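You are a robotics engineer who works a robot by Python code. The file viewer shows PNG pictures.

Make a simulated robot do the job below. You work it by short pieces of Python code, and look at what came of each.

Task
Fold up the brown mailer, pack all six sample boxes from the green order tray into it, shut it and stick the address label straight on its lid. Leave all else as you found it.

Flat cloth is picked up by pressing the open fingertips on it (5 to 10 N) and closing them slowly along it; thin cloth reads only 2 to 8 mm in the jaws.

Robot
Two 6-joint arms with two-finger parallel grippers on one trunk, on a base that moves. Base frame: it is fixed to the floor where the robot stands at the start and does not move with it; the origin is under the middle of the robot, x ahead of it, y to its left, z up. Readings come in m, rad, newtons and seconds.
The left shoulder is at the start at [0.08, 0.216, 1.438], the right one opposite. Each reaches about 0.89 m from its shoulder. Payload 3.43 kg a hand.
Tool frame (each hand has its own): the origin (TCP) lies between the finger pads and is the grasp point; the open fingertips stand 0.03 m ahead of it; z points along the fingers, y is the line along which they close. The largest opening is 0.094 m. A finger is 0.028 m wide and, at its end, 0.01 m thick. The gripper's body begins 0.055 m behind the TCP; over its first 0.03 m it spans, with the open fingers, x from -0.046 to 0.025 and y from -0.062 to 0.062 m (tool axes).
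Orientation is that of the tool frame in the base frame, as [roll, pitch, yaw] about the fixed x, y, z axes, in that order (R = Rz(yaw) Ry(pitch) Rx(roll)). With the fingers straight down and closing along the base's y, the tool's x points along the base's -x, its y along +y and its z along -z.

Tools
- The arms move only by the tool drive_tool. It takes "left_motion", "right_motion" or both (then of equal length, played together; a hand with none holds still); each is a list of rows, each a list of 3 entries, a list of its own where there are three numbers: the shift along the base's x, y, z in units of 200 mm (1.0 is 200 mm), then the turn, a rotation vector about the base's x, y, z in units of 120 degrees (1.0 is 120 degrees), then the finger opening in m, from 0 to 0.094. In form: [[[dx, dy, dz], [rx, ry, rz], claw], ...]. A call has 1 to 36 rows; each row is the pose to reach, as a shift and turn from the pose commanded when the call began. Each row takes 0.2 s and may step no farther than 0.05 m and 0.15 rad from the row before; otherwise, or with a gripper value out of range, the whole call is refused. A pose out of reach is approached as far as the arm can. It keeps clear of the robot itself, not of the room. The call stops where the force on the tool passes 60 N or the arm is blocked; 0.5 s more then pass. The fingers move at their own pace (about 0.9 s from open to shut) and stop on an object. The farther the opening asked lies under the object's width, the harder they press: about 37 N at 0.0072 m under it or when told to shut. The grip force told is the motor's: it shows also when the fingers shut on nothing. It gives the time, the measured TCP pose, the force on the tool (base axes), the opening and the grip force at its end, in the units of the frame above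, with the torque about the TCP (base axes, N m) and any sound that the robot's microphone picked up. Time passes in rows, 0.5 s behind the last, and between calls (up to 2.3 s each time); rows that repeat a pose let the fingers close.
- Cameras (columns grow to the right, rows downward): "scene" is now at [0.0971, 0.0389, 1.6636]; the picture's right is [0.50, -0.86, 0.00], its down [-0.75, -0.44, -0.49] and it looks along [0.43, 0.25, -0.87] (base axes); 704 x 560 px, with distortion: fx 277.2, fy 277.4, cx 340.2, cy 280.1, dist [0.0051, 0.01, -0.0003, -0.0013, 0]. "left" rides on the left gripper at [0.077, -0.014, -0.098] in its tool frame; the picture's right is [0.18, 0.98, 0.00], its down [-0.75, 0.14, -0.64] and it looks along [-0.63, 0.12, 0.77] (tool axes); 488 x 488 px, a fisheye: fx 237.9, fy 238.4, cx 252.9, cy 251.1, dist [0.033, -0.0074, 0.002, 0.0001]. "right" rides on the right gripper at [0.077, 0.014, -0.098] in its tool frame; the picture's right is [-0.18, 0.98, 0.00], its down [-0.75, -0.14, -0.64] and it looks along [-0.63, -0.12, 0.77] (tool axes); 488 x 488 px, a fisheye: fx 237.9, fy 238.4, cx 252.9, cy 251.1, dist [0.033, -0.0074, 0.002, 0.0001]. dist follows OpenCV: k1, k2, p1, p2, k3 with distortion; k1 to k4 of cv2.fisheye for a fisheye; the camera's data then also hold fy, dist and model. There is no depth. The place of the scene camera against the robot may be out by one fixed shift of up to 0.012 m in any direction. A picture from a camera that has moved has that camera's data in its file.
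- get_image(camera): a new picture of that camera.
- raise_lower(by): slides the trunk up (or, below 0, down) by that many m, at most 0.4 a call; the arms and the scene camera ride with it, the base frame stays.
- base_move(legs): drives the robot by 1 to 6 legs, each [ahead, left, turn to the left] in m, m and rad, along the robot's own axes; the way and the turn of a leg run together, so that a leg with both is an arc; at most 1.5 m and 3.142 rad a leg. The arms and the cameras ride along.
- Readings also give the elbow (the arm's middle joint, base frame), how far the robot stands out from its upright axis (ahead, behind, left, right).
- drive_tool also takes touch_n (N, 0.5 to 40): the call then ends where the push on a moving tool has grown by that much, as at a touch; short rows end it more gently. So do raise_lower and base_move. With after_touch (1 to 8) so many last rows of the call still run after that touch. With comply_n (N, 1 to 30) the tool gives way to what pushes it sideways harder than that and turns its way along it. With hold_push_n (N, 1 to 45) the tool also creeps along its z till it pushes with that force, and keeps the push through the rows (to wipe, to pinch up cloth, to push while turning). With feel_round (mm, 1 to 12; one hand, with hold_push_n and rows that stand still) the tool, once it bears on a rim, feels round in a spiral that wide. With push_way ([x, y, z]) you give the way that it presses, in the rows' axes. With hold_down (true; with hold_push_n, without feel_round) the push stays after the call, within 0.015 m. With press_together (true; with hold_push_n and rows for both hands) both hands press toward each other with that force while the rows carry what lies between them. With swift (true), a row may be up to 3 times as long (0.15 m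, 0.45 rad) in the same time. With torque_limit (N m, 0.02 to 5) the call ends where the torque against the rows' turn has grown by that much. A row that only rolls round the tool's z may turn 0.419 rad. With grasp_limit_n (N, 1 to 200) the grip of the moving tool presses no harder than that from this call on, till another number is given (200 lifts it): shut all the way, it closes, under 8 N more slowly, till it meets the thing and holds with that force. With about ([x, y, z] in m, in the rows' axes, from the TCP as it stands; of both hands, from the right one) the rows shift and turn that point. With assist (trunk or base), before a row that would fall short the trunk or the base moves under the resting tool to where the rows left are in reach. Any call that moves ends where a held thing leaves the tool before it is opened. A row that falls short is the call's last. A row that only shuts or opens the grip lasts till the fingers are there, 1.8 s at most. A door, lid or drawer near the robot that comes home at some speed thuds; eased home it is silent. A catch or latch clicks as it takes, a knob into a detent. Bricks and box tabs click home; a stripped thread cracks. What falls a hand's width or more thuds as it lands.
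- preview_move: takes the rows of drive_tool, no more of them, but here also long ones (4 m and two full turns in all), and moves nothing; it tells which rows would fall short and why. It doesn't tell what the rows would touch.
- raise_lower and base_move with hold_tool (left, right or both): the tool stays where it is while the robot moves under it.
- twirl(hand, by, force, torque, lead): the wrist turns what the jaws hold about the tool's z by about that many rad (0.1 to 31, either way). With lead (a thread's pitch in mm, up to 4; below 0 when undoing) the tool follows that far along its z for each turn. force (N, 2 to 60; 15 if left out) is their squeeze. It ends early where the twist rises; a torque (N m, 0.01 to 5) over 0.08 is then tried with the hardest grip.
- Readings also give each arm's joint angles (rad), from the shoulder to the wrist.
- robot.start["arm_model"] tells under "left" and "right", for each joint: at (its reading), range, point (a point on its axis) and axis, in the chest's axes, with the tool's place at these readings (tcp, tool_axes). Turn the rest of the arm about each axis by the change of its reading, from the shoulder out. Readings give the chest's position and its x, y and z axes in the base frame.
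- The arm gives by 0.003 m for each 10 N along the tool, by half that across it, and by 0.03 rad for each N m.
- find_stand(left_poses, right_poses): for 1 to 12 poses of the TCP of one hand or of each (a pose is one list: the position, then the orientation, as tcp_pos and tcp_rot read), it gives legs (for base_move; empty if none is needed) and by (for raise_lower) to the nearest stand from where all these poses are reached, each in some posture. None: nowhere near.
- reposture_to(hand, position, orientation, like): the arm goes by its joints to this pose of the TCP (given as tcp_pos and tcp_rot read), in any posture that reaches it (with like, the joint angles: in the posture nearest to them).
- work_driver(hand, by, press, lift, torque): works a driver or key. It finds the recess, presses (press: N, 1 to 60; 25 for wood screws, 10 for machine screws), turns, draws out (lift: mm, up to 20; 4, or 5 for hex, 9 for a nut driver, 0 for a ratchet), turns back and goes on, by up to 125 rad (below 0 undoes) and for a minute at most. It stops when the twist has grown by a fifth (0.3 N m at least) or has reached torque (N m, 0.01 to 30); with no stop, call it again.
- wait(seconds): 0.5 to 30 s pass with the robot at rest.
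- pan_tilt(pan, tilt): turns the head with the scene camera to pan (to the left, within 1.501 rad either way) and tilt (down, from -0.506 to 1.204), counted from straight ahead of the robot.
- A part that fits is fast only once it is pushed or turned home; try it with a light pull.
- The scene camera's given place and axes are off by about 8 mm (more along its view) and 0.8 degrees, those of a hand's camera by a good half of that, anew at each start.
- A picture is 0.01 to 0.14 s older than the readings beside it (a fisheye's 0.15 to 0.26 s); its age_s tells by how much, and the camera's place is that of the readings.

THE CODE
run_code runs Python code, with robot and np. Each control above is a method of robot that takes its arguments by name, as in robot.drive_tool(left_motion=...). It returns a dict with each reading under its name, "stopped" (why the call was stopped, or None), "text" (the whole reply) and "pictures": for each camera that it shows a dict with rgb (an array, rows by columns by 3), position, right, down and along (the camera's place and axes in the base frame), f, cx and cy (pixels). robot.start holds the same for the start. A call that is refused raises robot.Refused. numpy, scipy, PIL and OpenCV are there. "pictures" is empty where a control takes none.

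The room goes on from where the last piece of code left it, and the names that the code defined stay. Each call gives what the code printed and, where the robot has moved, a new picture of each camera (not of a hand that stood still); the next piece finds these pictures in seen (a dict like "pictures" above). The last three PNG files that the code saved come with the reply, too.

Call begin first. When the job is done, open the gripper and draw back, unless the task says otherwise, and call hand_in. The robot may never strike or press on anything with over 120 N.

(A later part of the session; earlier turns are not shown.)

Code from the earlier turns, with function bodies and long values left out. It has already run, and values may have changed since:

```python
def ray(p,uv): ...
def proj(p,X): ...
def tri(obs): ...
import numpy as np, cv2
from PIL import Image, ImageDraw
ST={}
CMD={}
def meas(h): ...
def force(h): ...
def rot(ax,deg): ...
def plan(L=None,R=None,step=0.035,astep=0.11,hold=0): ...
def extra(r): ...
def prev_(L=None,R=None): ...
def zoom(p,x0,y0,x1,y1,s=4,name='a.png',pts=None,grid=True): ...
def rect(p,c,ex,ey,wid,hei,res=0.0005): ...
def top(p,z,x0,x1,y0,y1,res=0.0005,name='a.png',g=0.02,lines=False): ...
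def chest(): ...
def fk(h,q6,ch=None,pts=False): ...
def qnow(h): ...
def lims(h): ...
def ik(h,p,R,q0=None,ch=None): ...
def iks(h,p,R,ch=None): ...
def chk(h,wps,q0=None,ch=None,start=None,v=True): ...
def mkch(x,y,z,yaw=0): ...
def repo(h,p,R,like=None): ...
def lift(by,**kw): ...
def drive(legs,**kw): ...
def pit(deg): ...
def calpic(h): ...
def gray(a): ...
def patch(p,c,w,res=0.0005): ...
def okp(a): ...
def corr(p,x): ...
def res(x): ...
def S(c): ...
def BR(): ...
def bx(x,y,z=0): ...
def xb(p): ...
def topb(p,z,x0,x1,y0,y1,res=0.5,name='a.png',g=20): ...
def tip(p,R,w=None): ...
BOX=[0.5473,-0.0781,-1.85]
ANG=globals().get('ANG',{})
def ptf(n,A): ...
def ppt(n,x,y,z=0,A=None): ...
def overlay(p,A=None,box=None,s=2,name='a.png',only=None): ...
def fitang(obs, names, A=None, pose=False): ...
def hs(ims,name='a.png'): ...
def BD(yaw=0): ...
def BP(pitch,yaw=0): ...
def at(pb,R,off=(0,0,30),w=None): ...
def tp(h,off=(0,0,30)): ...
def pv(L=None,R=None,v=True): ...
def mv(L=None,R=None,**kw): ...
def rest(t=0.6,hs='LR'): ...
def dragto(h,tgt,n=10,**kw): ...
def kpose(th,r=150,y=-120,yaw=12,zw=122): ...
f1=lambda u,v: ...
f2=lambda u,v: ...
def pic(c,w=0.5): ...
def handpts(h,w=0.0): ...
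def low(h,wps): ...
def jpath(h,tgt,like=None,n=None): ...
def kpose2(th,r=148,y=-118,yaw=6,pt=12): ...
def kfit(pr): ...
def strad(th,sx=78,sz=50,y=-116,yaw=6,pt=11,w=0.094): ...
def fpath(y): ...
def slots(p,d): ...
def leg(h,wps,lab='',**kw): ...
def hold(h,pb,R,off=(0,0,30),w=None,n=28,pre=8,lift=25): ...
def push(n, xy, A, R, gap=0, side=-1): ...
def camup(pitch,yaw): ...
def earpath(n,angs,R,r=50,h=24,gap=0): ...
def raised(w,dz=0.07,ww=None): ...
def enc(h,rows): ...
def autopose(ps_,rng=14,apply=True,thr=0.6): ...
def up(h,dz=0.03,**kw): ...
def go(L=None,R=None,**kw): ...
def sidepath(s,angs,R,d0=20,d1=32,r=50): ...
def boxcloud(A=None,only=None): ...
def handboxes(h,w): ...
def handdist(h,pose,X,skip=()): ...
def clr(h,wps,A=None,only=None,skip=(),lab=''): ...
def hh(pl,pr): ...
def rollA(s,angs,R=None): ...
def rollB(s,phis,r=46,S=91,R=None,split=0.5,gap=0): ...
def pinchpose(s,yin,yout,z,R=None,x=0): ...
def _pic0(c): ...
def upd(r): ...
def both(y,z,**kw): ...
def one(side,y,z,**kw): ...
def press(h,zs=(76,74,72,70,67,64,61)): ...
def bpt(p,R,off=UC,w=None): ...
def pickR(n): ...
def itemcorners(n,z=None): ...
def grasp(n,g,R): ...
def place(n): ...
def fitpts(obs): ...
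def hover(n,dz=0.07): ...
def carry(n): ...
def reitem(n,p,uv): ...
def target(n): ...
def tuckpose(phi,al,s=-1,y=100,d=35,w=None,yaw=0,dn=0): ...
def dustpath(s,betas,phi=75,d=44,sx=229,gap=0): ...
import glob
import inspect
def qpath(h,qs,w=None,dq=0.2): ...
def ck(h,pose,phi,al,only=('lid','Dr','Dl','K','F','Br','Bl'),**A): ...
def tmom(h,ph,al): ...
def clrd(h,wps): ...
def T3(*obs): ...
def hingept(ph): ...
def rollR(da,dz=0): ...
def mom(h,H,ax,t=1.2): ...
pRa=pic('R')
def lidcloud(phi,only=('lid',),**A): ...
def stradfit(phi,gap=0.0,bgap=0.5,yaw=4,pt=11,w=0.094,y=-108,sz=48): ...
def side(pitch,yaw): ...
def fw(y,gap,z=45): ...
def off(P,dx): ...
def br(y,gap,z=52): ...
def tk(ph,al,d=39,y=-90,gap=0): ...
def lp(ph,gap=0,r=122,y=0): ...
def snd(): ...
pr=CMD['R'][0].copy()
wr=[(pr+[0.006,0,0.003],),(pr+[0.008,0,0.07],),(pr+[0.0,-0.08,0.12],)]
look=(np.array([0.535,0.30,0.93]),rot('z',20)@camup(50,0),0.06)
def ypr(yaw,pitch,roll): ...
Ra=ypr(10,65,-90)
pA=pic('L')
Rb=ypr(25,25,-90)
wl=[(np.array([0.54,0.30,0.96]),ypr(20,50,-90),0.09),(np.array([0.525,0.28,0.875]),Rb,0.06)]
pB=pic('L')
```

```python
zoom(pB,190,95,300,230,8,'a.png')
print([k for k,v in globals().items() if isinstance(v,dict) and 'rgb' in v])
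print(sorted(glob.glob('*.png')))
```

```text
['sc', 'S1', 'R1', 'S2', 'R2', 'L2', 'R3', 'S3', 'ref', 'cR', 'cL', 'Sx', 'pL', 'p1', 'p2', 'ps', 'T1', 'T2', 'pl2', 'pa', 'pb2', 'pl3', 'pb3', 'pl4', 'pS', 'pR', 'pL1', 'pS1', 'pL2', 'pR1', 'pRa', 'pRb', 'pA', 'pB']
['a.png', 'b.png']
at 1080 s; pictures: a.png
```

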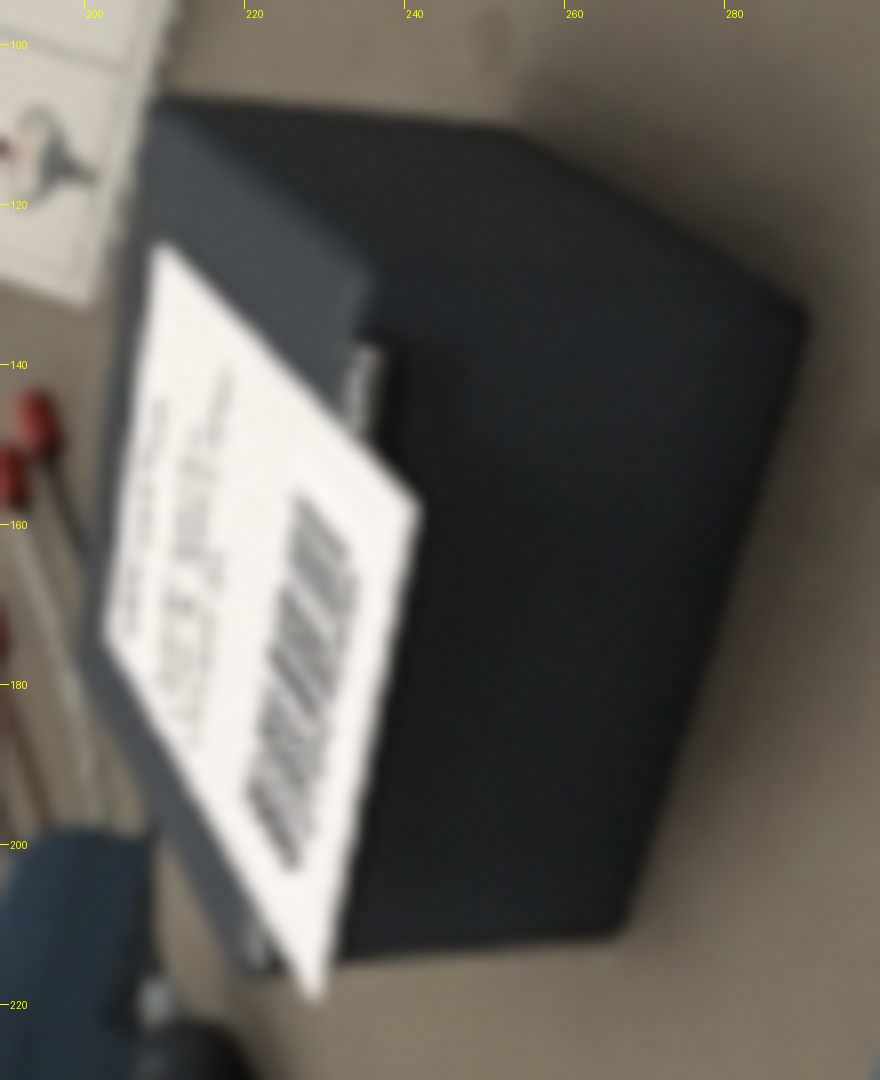

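```python
def T3w(*obs):
    r=tri(list(obs));return r[0] if isinstance(r,tuple) else r
LC={'far_r':((222,106.3),(209,125)),'far_l':((224.5,180.7),(202.3,174)),'near_r':((347.3,113.5),(242,158)),'near_l':((335.8,199.3),(229,220)),
 'bar_r':((319.3,95.7),(237.5,138)),'bar_l':((309,205.3),(222.5,215.5)),'top_fr':((200.5,88),(208,107)),'top_nr':((309,85.7),(236,128)),'foot_nr':((322,92),(290.5,133))}
LP={k:T3w((pA,a),(pB,b)) for k,(a,b) in LC.items()}
for k,v in LP.items(): print(k,v.round(4),(proj(pA,v)[0]-LC[k][0]).round(1),(proj(pB,v)[0]-LC[k][1]).round(1))
fr,fl,nr,nl=[LP[k] for k in('far_r','far_l','near_r','near_l')]
u=(fr+fl-nr-nl)/2;v=(fl+nl-fr-nr)/2;print('len',np.linalg.norm(u),'wid',np.linalg.norm(v),'yaw',np.degrees(np.arctan2(u[1],u[0])),np.degrees(np.arctan2(-v[0],v[1])),'slope',np.degrees(np.arcsin(u[2]/np.linalg.norm(u))),np.degrees(np.arcsin(v[2]/np.linalg.norm(v))))
e=u/np.linalg.norm(u);print('overhang',(LP['bar_r']-nr)@e,(LP['bar_l']-nl)@e,(LP['top_nr']-nr)@e)
# instruction sheet, from the best earlier view
pS=pic('S');hs([zoom(pRa,380,110,488,200,7,None),zoom(pRa,335,30,420,120,7,None)],'b.png')
```

```text
far_r [0.7431 0.3561 0.8375] [0.1 0.3] [-0.  -0.2]
far_l [0.7163 0.4265 0.8383] [-0.1 -0.2] [-0.   0.1]
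near_r [0.6375 0.3159 0.8349] [0.  0.1] [-0.  -0.1]
near_l [0.6104 0.3864 0.836 ] [0. 0.] [-0.  0.]
bar_r [0.6645 0.3133 0.8326] [0.  0.1] [-0.  -0.1]
bar_l [0.6288 0.4062 0.8341] [-0.1 -0.2] [-0.1  0.2]
top_fr [0.7742 0.3467 0.835 ] [0.2 0.4] [-0.1 -0.3]
top_nr [0.6758 0.309  0.8324] [0. 0.] [-0.  0.]
foot_nr [0.6764 0.3091 0.7634] [-0.1 -0.4] [-0.   0.4]
len 0.11316232289855985 wid 0.07544995690982297 yaw 20.755725751470937 20.953240429512736 slope 1.2478227955414665 0.7154630518539206
overhang 0.024170216793462894 0.024213674307024546 0.03329159387371069
at 1081 s; pictures: scene, b.png
```

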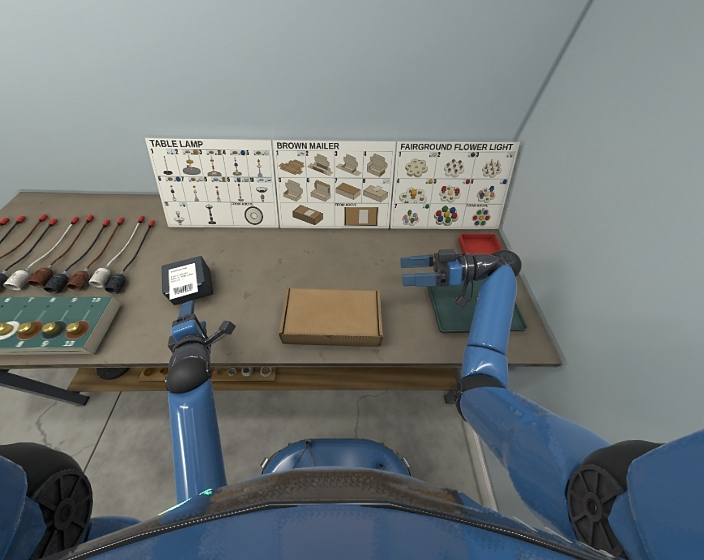

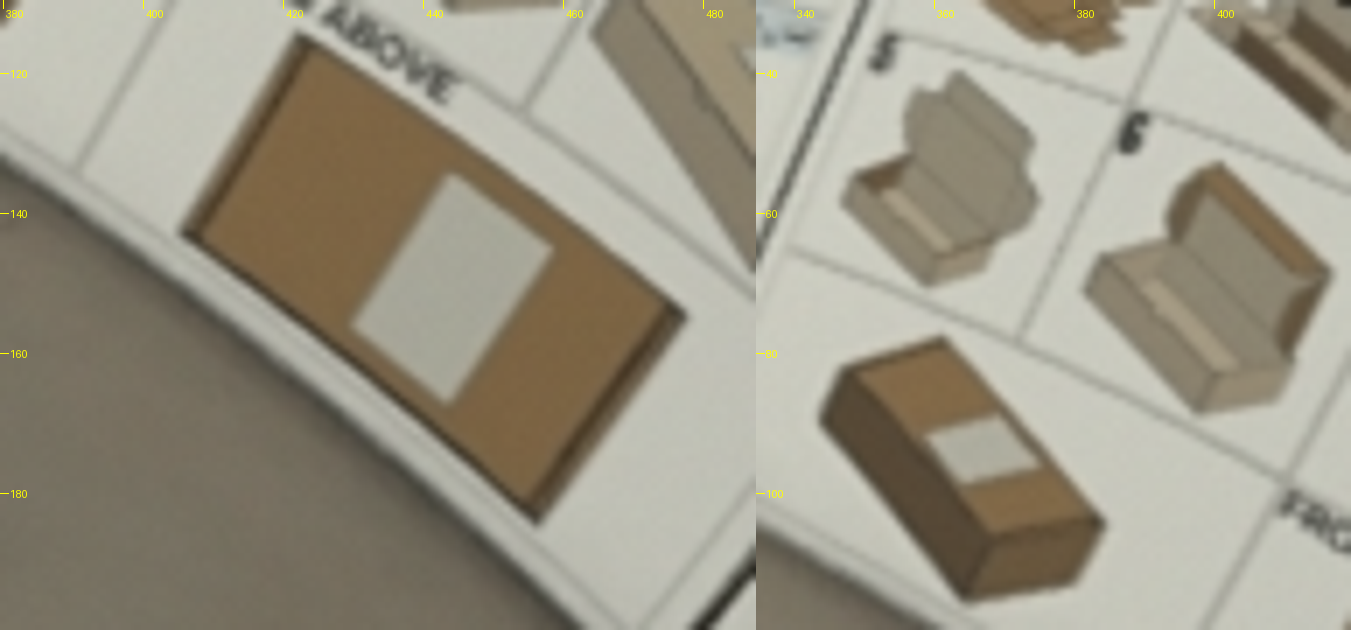

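```python
LY=20.85;eL=rot('z',LY)@np.array([1,0,0.]);nmid=(nr+nl)/2
RG=ypr(LY,0,-90);tipG=nmid+eL*0.016;tipG[2]=0.8357
G=(tipG-0.03*eL,RG,0.03)
RPl=ypr(BOX[2],9,-90);tipP=bx(-37,0,85);Pl=(tipP-0.03*RPl[:,2],RPl,0.0)
for cx,cy,cz in((0.08,-0.09,1.294),(0.08,-0.09,1.42),(0.08,-0.09,1.48),(0.0,-0.09,1.42),(0.0,-0.2,1.42),(-0.05,-0.09,1.42),(-0.05,-0.09,1.35),(-0.05,-0.2,1.42)):
    ch=mkch(cx,cy,cz);o=[]
    for T_ in(G,Pl):
        o.append([(q.round(2).tolist(),fk('L',q,ch,True)[2][2].round(2).tolist()) for q in iks('L',T_[0],T_[1],ch) if abs(q[3])<1.7])
    rp=at((45,0,75),BP(60,60));print(cx,cy,cz,'\n  G',o[0],'\n  P',o[1],'\n  R',[q.round(2).tolist() for q in iks('R',rp[0],rp[1],ch)][:2])
```

```text
0.08 -0.09 1.294 
  G [([0.52, -0.12, 1.51, -0.7, 0.24, 2.26], [0.15, 0.12, 0.93])] 
  P [] 
  R [[-0.32, 0.22, 1.75, 0.33, -1.56, -0.65], [-0.32, 0.22, 1.75, -2.81, 1.56, 2.49]]
0.08 -0.09 1.42 
  G [([0.52, 0.1, 0.79, -0.24, 0.69, 1.76], [0.22, 0.16, 1.06])] 
  P [([-0.92, -0.17, 1.27, 1.4, 0.9, 0.47], [0.15, 0.14, 1.06])] 
  R [[-0.32, 0.19, 1.4, 0.36, -1.2, -0.78], [-0.32, 0.19, 1.4, -2.78, 1.2, 2.36]]
0.08 -0.09 1.48 
  G [] 
  P [([-0.92, -0.03, 0.89, 1.22, 0.97, 0.77], [0.18, 0.1, 1.12])] 
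  R [[-0.32, 0.23, 1.15, 0.4, -1.01, -0.87], [-0.32, 0.23, 1.15, -2.74, 1.01, 2.28]]
0.0 -0.09 1.42 
  G [] 
  P [([-0.71, -0.01, 1.12, 1.26, 0.72, 0.53], [0.1, 0.1, 1.06])] 
  R [[-0.27, 0.44, 1.03, 0.4, -1.11, -0.88], [-0.27, 0.44, 1.03, -2.74, 1.11, 2.26]]
0.0 -0.2 1.42 
  G [] 
  P [([-0.35, -0.17, 1.28, 0.87, 0.44, 0.81], [0.06, 0.02, 1.06])] 
  R [[-0.46, 0.6, 0.75, 0.34, -0.93, -0.71], [-0.46, 0.6, 0.75, -2.8, 0.93, 2.43]]
-0.05 -0.09 1.42 
  G [] 
  P [([-0.61, 0.11, 0.97, 1.15, 0.65, 0.62], [0.09, 0.08, 1.06])] 
  R [[-0.24, 0.65, 0.66, 0.44, -0.98, -0.98], [-0.24, 0.65, 0.66, -2.7, 0.97, 2.17]]
-0.05 -0.09 1.35 
  G [([0.36, 0.34, 0.73, 0.0, 0.5, 1.57], [0.18, 0.18, 1.02])] 
  P [([-0.61, 0.0, 1.35, -1.62, -0.59, -2.98], [0.06, 0.1, 0.99]), ([-0.61, 0.0, 1.35, 1.52, 0.58, 0.17], [0.06, 0.1, 0.99])] 
  R [[-0.24, 0.58, 1.02, 0.38, -1.24, -0.85], [-0.24, 0.58, 1.02, -2.76, 1.24, 2.29]]
-0.05 -0.2 1.42 
  G [] 
  P [([-0.29, -0.04, 1.15, 0.76, 0.4, 0.9], [0.05, 0.01, 1.06])] 
  R []
at 1081 s; pictures: none, as the robot has not moved
```

```python
lift(0.12)
G0=(G[0]-eL*0.05,RG,0.03);G00=(G0[0]+[-0.0,0,0.04],RG,0.03)
qg,e=ik('L',G00[0],G00[1],[0.5,0.0,1.0,-0.2,0.6,1.76]);print(qg,e,qnow('L'))
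wl=qpath('L',[qg],0.03,dq=0.12)[:-1]+[G00];c=clrd('L',wl);X=low('L',wl);print(X.min(0),X.max(0))
if c>12 and e<1e-3:
    go(L=wl,hold=2)
    pv(L=[G0,G]);
    pv(L=[(G00[0]+[0,0,0.04],RG),(Pl[0]+[0,0,0.06],Pl[1]),Pl])
```

```text
[] chest [ 0.0789 -0.0887  1.4112]
t 1082.8 stopped: None 
  L p [0.524  0.2778 0.9952] z [ 0.82  0.38 -0.42] y [-0.38 -0.18 -0.91] F [ 0.7  0.3 -0.3] T [ 0.04  0.   -0.01] w 0.0597 g 0.1 err [0. 0. 0.] q [ 0.35 -0.4   2.15 -0.13 -0.61  1.71]
  R p [ 0.618  -0.2813  1.0893] z [ 0.07  0.98 -0.19] y [-0.88  0.15  0.46] F [ 0.6 -0.7  0.2] T [ 0.01 -0.    0.01] w 0.094 g 0.0 err [0. 0. 0.] q [ 0.38  0.36  1.46  1.46 -1.92 -0.89]
[ 0.5385 -0.1562  1.2752 -0.3862  0.4825  1.9168] 5.789365947379259e-15 [ 0.353 -0.405  2.15  -0.129 -0.614  1.712]
  dispenser clr 4
[0.3051 0.1412 0.8137] [0.6003 0.3558 1.126 ]
at 1083 s; pictures: scene, right, left
```

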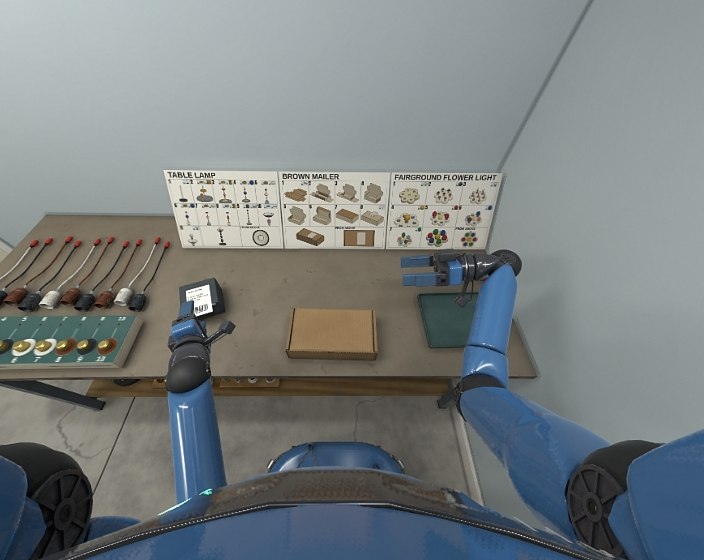

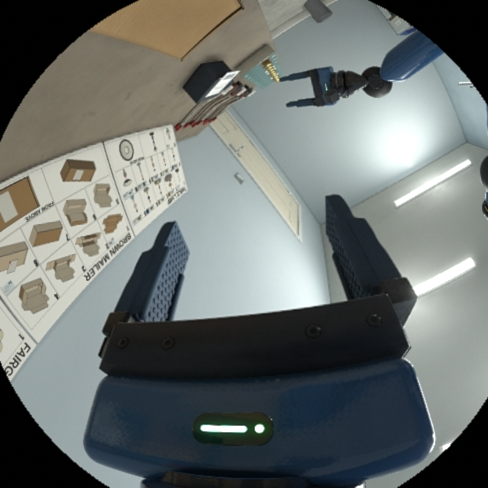

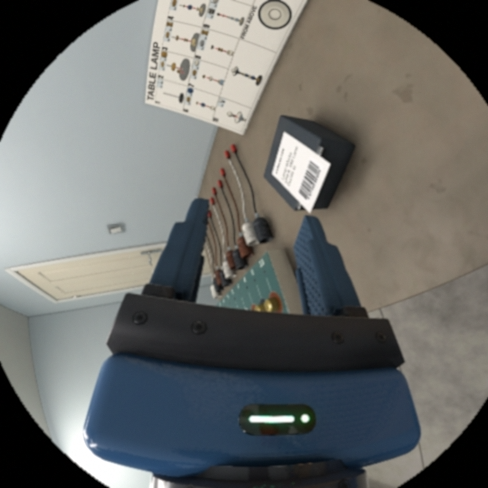

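```python
vL=rot('z',LY)@np.array([0,1,0.])
DISP=np.array([nmid*[1,1,0]+a*eL+b*vL+[0,0,z] for a in np.arange(0.024,0.145,0.006) for b in np.arange(-0.06,0.061,0.006) for z in((0.77,0.79,0.81,0.835) if a>0.033 else (0.833,))]+[nmid+a*eL+b*vL for a in np.arange(0,0.03,0.004) for b in np.arange(-0.038,0.039,0.004)])
c=clrd('L',wl)
if c>15:
    go(L=wl,hold=2)
    pv(L=[G0,G])
    pv(L=[(G00[0]+[0,0,0.04],RG),(Pl[0]+[0,0,0.06],Pl[1]),Pl])
    mv(L=[G0,(G[0]-eL*0.025,RG,0.03)],step=0.015,hold=3)
    pC=pic('L');zoom(pC,170,110,340,280,6,'a.png',pts=proj(pC,np.array([fr,fl,nr,nl,LP['bar_r'],LP['bar_l']])))
```

```text
dispenser clr 37
t 1085.5 stopped: None 
  L p [0.5654 0.3291 0.8773] z [0.93 0.36 0.  ] y [ 0.  0. -1.] F [1.  0.1 0.8] T [-0.01 -0.01  0.01] w 0.0294 g 0.1 err [1.3 0.6 1.6] q [ 0.54 -0.16  1.28 -0.38  0.48  1.91]
  preview: every row is in reach
  preview: every row is in reach
t 1087.1 stopped: None 
  L p [0.5884 0.3375 0.8363] z [0.93 0.36 0.  ] y [ 0.  0. -1.] F [-0.7 -0.3  0.3] T [ 0.01 -0.   -0.01] w 0.0294 g 0.0 err [0.9 0.2 0.6] q [ 0.52 -0.    0.96 -0.27  0.63  1.78]
at 1088 s; pictures: scene, left, a.png
```

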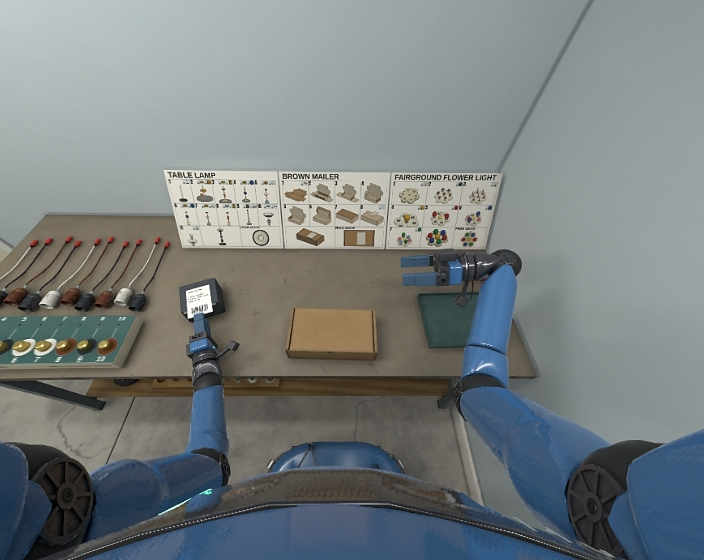

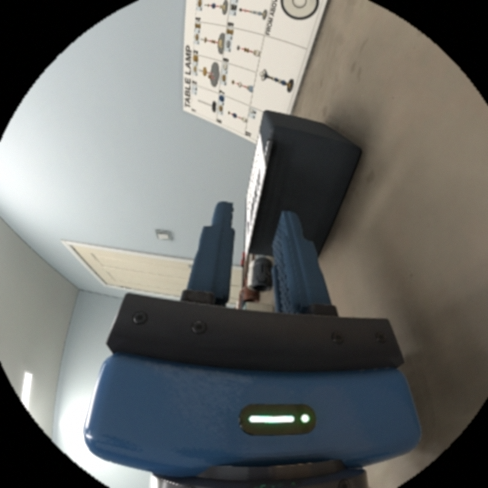

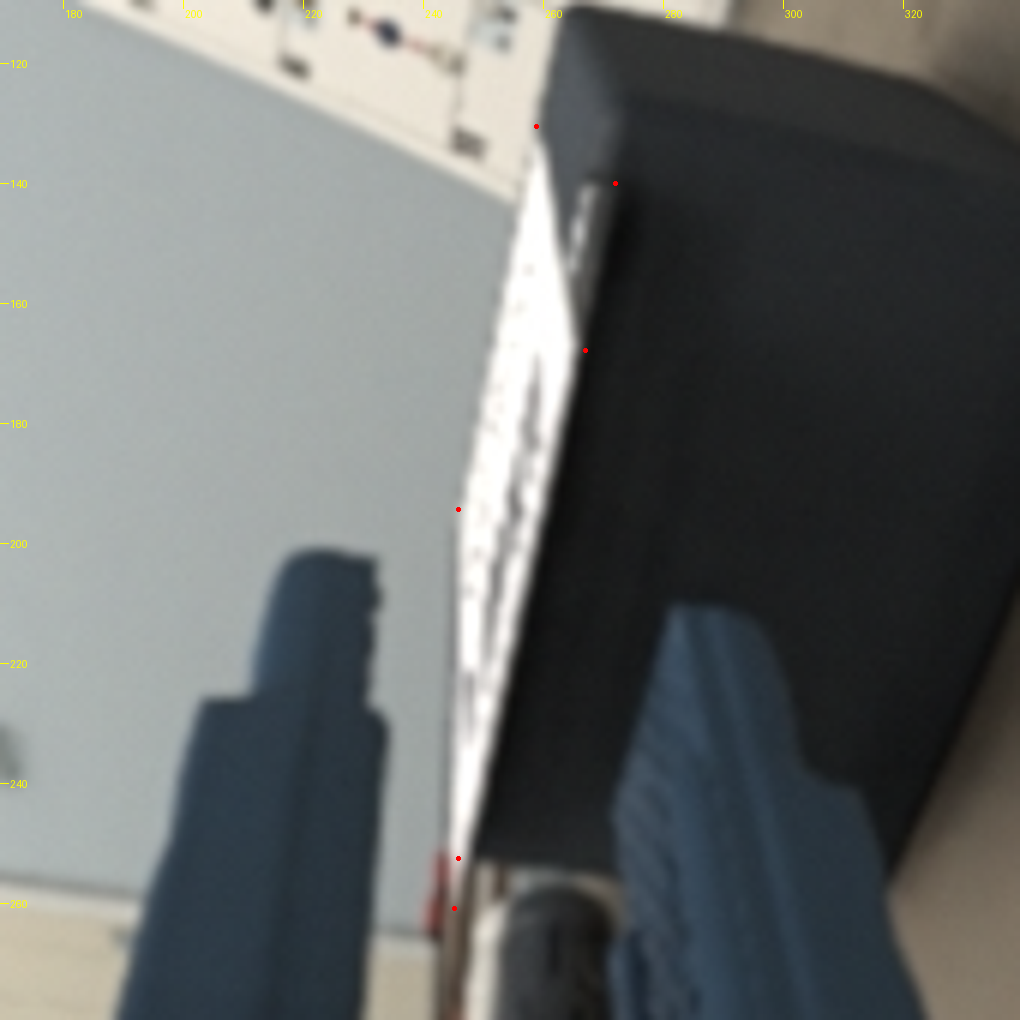

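```python
go(L=[(G[0]+[0,0,0.0002],RG,0.02)],step=0.008,hold=3,touch_n=4)
go(L=[(None,None,0.0)],hold=6)
rest(1.0,'L');pC=pic('L',0);zoom(pC,170,110,340,280,6,'a.png');
```

```text
t 1089.4 stopped: None 
  L p [0.6108 0.3469 0.8367] z [0.93 0.36 0.  ] y [ 0.  0. -1.] F [ 0.5 -0.2  0.5] T [-0.01  0.03  0.02] w 0.0196 g 0.0 err [-0.1  0.7  0.8] q [ 0.51  0.07  0.87 -0.24  0.64  1.76]
t 1091.4 stopped: None 
  L p [0.6109 0.3469 0.8363] z [ 0.93  0.36 -0.  ] y [-0.  0. -1.] F [ 0.6 -0.1  1. ] T [ 0.03 -0.01 -0.01] w 0.0 g 34.1 err [0.  0.7 0.4] q [ 0.51  0.08  0.87 -0.24  0.64  1.76]
t 1092.4 stopped: None 
  L p [0.611  0.3469 0.8363] z [ 0.93  0.36 -0.  ] y [-0.  0. -1.] F [0.  0.8 0.1] T [-0.01 -0.01  0.01] w 0.0 g 34.6 err [0.1 0.7 0.4] q [ 0.51  0.08  0.87 -0.24  0.64  1.76]
at 1092 s; pictures: scene, left, a.png
```

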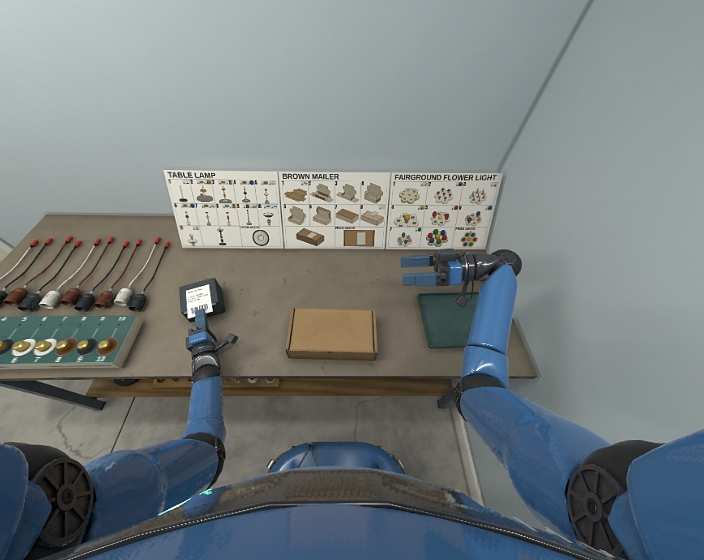

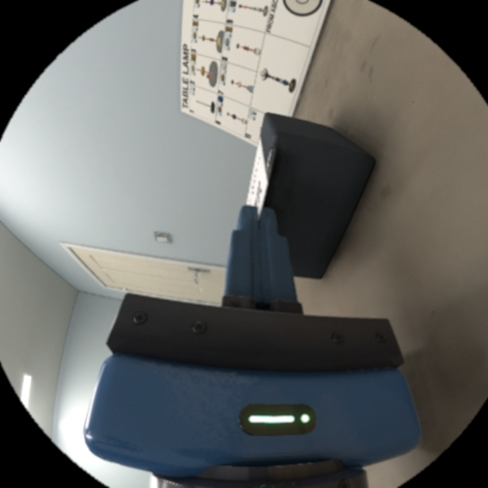

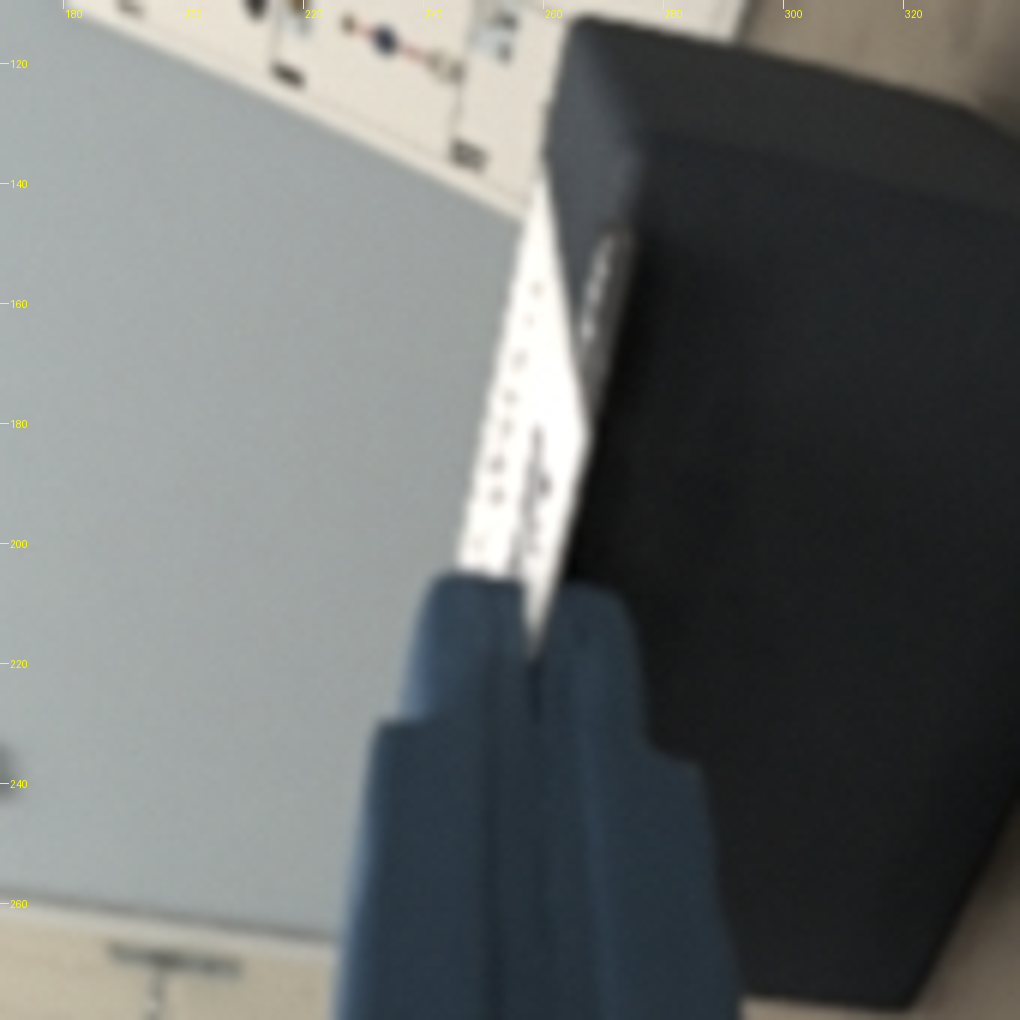

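```python
pg=CMD['L'][0].copy()
for d,z in((0.003,0.0005),(0.007,0.001),(0.014,0.003)):
    go(L=[(pg-eL*d+[0,0,z],)],step=0.002,hold=3,quiet=True);print(d,(force('L')@rot('z',LY)).round(1),ST['r']['left_gripper_width'],ST['r']['left_grasp_force'],snd())
    if np.linalg.norm(force('L'))>8: break
pC=pic('L');pS=pic('S',0)
hs([zoom(pC,200,100,390,290,4.5,None,pts=proj(pC,np.array([fr,nr,LP['bar_r'],LP['top_nr'],LP['foot_nr']]))),zoom(pS,165,265,245,345,10,None)],'a.png')
```

```text
0.003 [ 0.4 -0.3  0.6] 0.0 34.0 []
0.007 [-0.1  0.8  1.3] 0.0 34.9 []
0.014 [ 0.3 -0.1  0.3] 0.0 34.2 []
at 1097 s; pictures: scene, left, a.png
```

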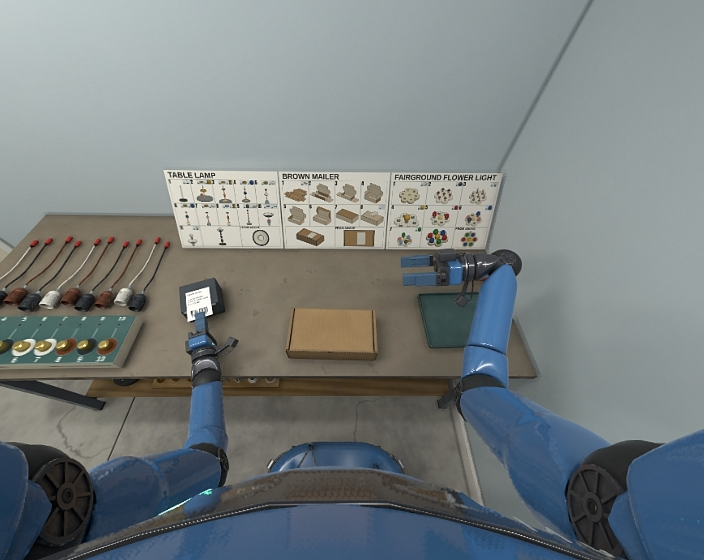

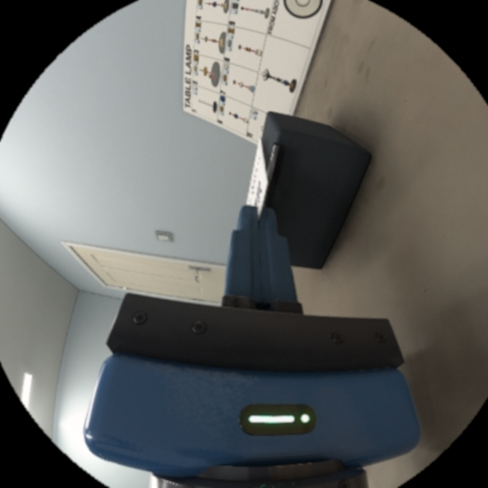

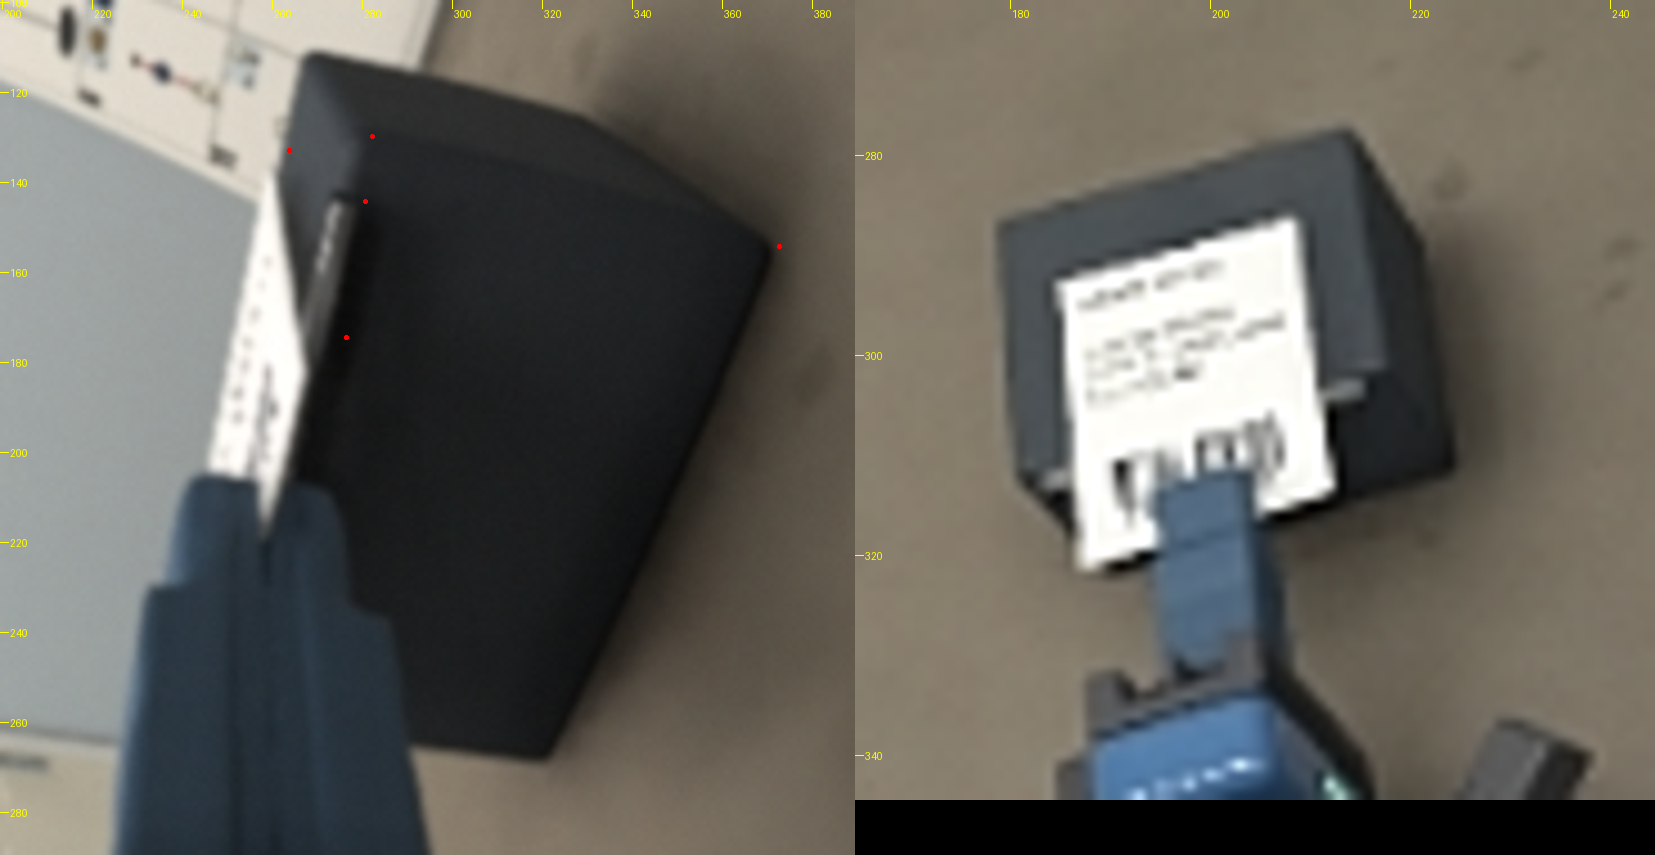

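```python
go(L=[(pg-eL*0.03+[0,0,0.012],),(pg-eL*0.05+[0,0,0.05],)],step=0.012,quiet=True)
RPl=ypr(BOX[2],9,-90);tipP=bx(-37,0,85);Pl=(tipP-0.03*RPl[:,2],RPl,0.0)
wl=[(Pl[0]+[0.0,0.12,0.06],ypr(5,5,-90)),(Pl[0]+[0,0,0.035],RPl)];chk('L',wl);clr('L',wl)
mv(L=wl,step=0.025,hold=2)
for R_ in (camup(60,70),camup(70,60),BP(60,70),BP(70,50),side(65,50),camup(50,80)):
    t=at((35,-60,170),R_);print([q.round(2).tolist() for q in iks('R',t[0],t[1])],xb(t[0]+R_@[0.077,0.014,-0.098]).round(0))
print(qnow('R'))
```

```text
L maxerr 0.0000 at 11 / 12 qmin [-0.92 -0.42  1.4  -0.31  0.36  0.28] qmax [ 0.45 -0.22  1.66  1.52  0.89  1.86] end [-0.92 -0.22  1.48  1.52  0.89  0.28] elbow minz 1.05 maxdq 0.31
  clr  L 40.2 body F row 22 / 42 | over bench minz 65
t 1102.6 stopped: None 
  L p [ 0.5108 -0.0699  0.8839] z [ 0.99 -0.01 -0.15] y [-0.15  0.01 -0.99] F [ 0.4 -0.3 -0.1] T [-0.01  0.    0.03] w 0.0 g 34.3 err [ 0.6  2.  -0.8] q [-0.92 -0.22  1.48  1.51  0.89  0.28]
[[-0.15, 0.18, 1.73, -2.69, 1.63, -0.96], [-0.15, 0.18, 1.73, 0.45, -1.63, 2.18]] [ 49. -62. 319.]
[[-0.24, 0.21, 1.74, 0.25, -1.7, 2.42]] [ 61. -42. 317.]
[[-0.15, 0.18, 1.73, 0.45, -1.63, -0.96], [-0.15, 0.18, 1.73, -2.69, 1.63, 2.18]] [ -23. -178.  242.]
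[[-0.27, 0.19, 1.78, 0.19, -1.67, -0.54]] [ -50. -140.  264.]
[[-0.24, 0.14, 1.81, 0.25, -1.59, -2.13]] [  51. -161.  280.]
[[-0.05, 0.19, 1.64, -2.47, 1.62, -1.22], [-0.05, 0.19, 1.64, 0.67, -1.62, 1.92]] [ 45. -85. 318.]
[ 0.382  0.358  1.461  1.459 -1.916 -0.888]
at 1103 s; pictures: scene, left
```

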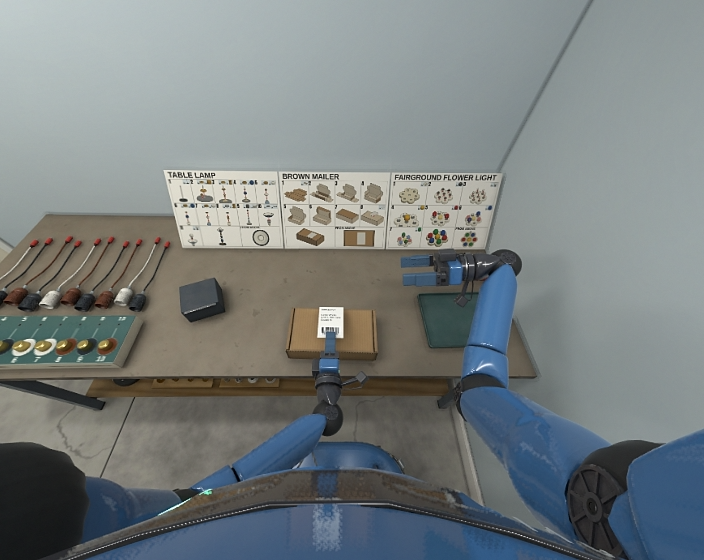

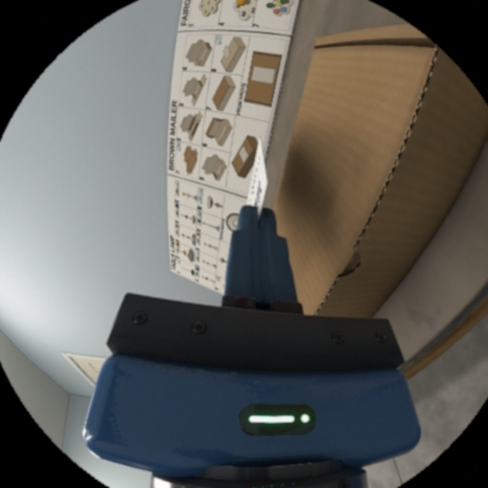

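```python
RR=camup(55,80)
v=at((40,-85,140),RR,w=0.0)
qv,e=ik('R',v[0],v[1],[-0.1,0.19,1.7,0.55,-1.62,2.05]);print(qv,e)
vv=(v[0]+[0,-0.04,0.05],RR,0.0);qv,e=ik('R',vv[0],vv[1],qv)
wr=qpath('R',[qv],0.0)[:-1]+[vv,v];c=clr('R',wr);m=min(hh(CMD['L'],w)[0] for w in wr);print(m);chk('R',wr)
if c>25 and m>40 and pv(R=wr):
    go(R=wr,hold=2);pD=pic('R');print(xb(pD['position']))
    Image.fromarray(pD['rgb']).resize((1220,1220),Image.BICUBIC).save('a.png')
```

```text
[-0.0286  0.207   1.5673  0.5947 -1.613   1.8678] 6.094511939480738e-13
  clr  R 64.0 tip+ lid row 62 / 63 | over bench minz 132
90.9
R maxerr 0.0000 at 21 / 26 qmin [-0.03  0.21  1.47  0.59 -1.91 -0.79] qmax [ 0.37  0.35  1.69  1.43 -1.61  1.88] end [-0.03  0.21  1.57  0.59 -1.61  1.87] elbow minz 1.065 maxdq 0.2
  preview: every row is in reach
t 1109.1 stopped: None 
  R p [ 0.6108 -0.1758  0.9229] z [ 0.11  0.57 -0.82] y [ 0.98 -0.19 -0.  ] F [ 0.4 -0.2  0.3] T [-0.02  0.02  0.  ] w 0.0 g 22.2 err [-1.3 -0.2 -1.7] q [-0.03  0.21  1.56  0.6  -1.61  1.86]
[ 53.0607 -95.0396 291.8859]
at 1110 s; pictures: scene, right, a.png
```

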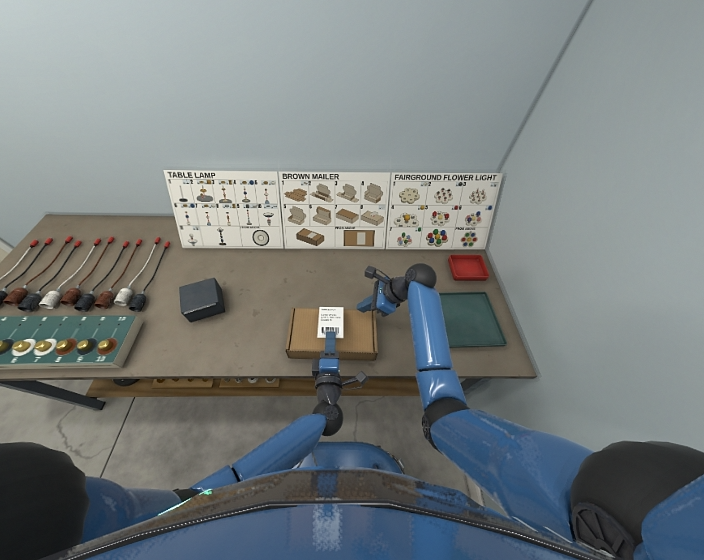

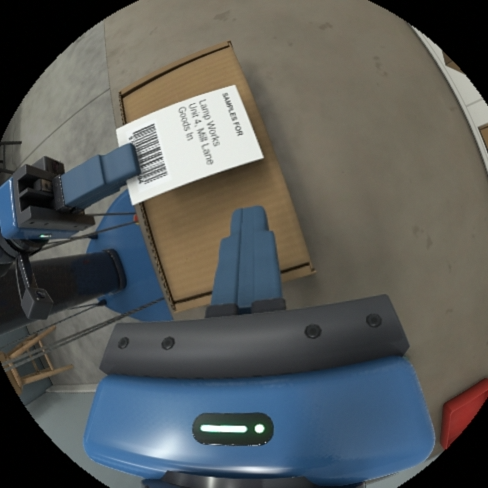

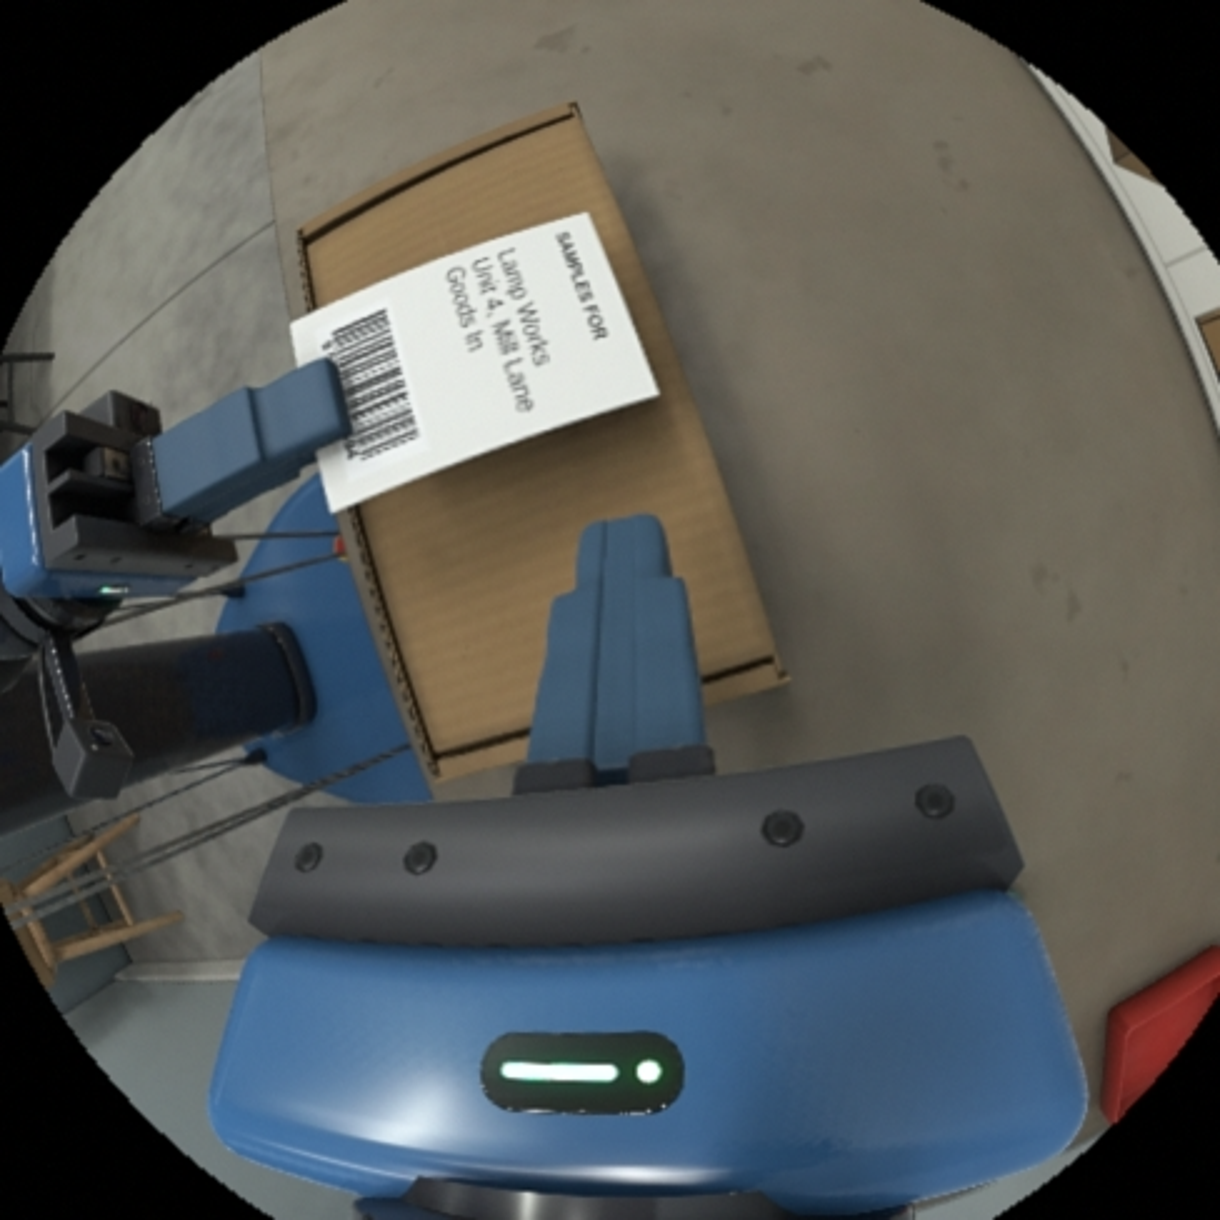

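```python
def onplane(p,uv,P0,n):
    d=ray(p,*uv) if len(inspect.signature(ray).parameters)==3 else ray(p,uv)
    d=d[1] if isinstance(d,tuple) else d
    return p['position']+d*((P0-p['position'])@n)/(d@n)
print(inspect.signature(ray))
cs=[(230.3,40.3),(315.5,272.7),(118.7,92.3),(172.7,312)]
print([xb(onplane(pD,c,bx(0,0,70),np.array([0,0,1.]))).round(1) for c in cs])
fitpts([(pD,(77.5,141,70),cs[0]),(pD,(77.5,-141,70),cs[1]),(pD,(-77,141,70),cs[2]),(pD,(-77,-141,70),cs[3])])
def label_fit(p,P0,n,ex,res=0.00025):
    ey=np.cross(n,ex);a=rect(p,P0,-ey,-ex,0.14,0.18,res);g=a.min(2).astype(np.float32);m=(g>140).astype(np.uint8)
    m=cv2.morphologyEx(m,cv2.MORPH_OPEN,np.ones((5,5),np.uint8));cn=max(cv2.findContours(m,cv2.RETR_EXTERNAL,cv2.CHAIN_APPROX_NONE)[0],key=cv2.contourArea)
    hull=cv2.convexHull(cn);(cx,cy),(w,h),an=cv2.minAreaRect(hull)
    if w>h: w,h,an=h,w,an-90 if an>0 else an+90
    C=P0-ey*((cx+.5)*res-0.07)-ex*((cy+.5)*res-0.09)
    im=a.copy();cv2.polylines(im,[cv2.boxPoints(((cx,cy),(w,h),an)).astype(np.int32)],True,(255,0,0),1)
    return C,-an,w*res*1000,h*res*1000,Image.fromarray(im)
pl,Rl=meas('L');n=-Rl[:,1];ex=Rl[:,2];P0=pl+ex*(0.03-0.016+0.0565)
C,an,w,h,im=label_fit(pD,P0,n,ex);print('label centre box',xb(C).round(1),'pred',xb(P0).round(1),'turn vs hand',round(an,2),'size',w,h,'hand yaw',np.degrees(np.arctan2(ex[1],ex[0])),'box yaw',BOX[2])
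hs([im,topb(pD,69,-100,100,-160,160,0.3,None)],'a.png')
```

```text
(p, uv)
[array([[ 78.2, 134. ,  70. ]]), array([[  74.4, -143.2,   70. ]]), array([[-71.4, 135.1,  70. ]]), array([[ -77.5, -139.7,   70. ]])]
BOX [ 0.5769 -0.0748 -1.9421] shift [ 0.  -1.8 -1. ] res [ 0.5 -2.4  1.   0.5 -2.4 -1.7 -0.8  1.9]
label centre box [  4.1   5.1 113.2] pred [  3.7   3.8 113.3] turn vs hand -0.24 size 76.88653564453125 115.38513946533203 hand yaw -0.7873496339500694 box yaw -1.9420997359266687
at 1110 s; pictures: a.png
```

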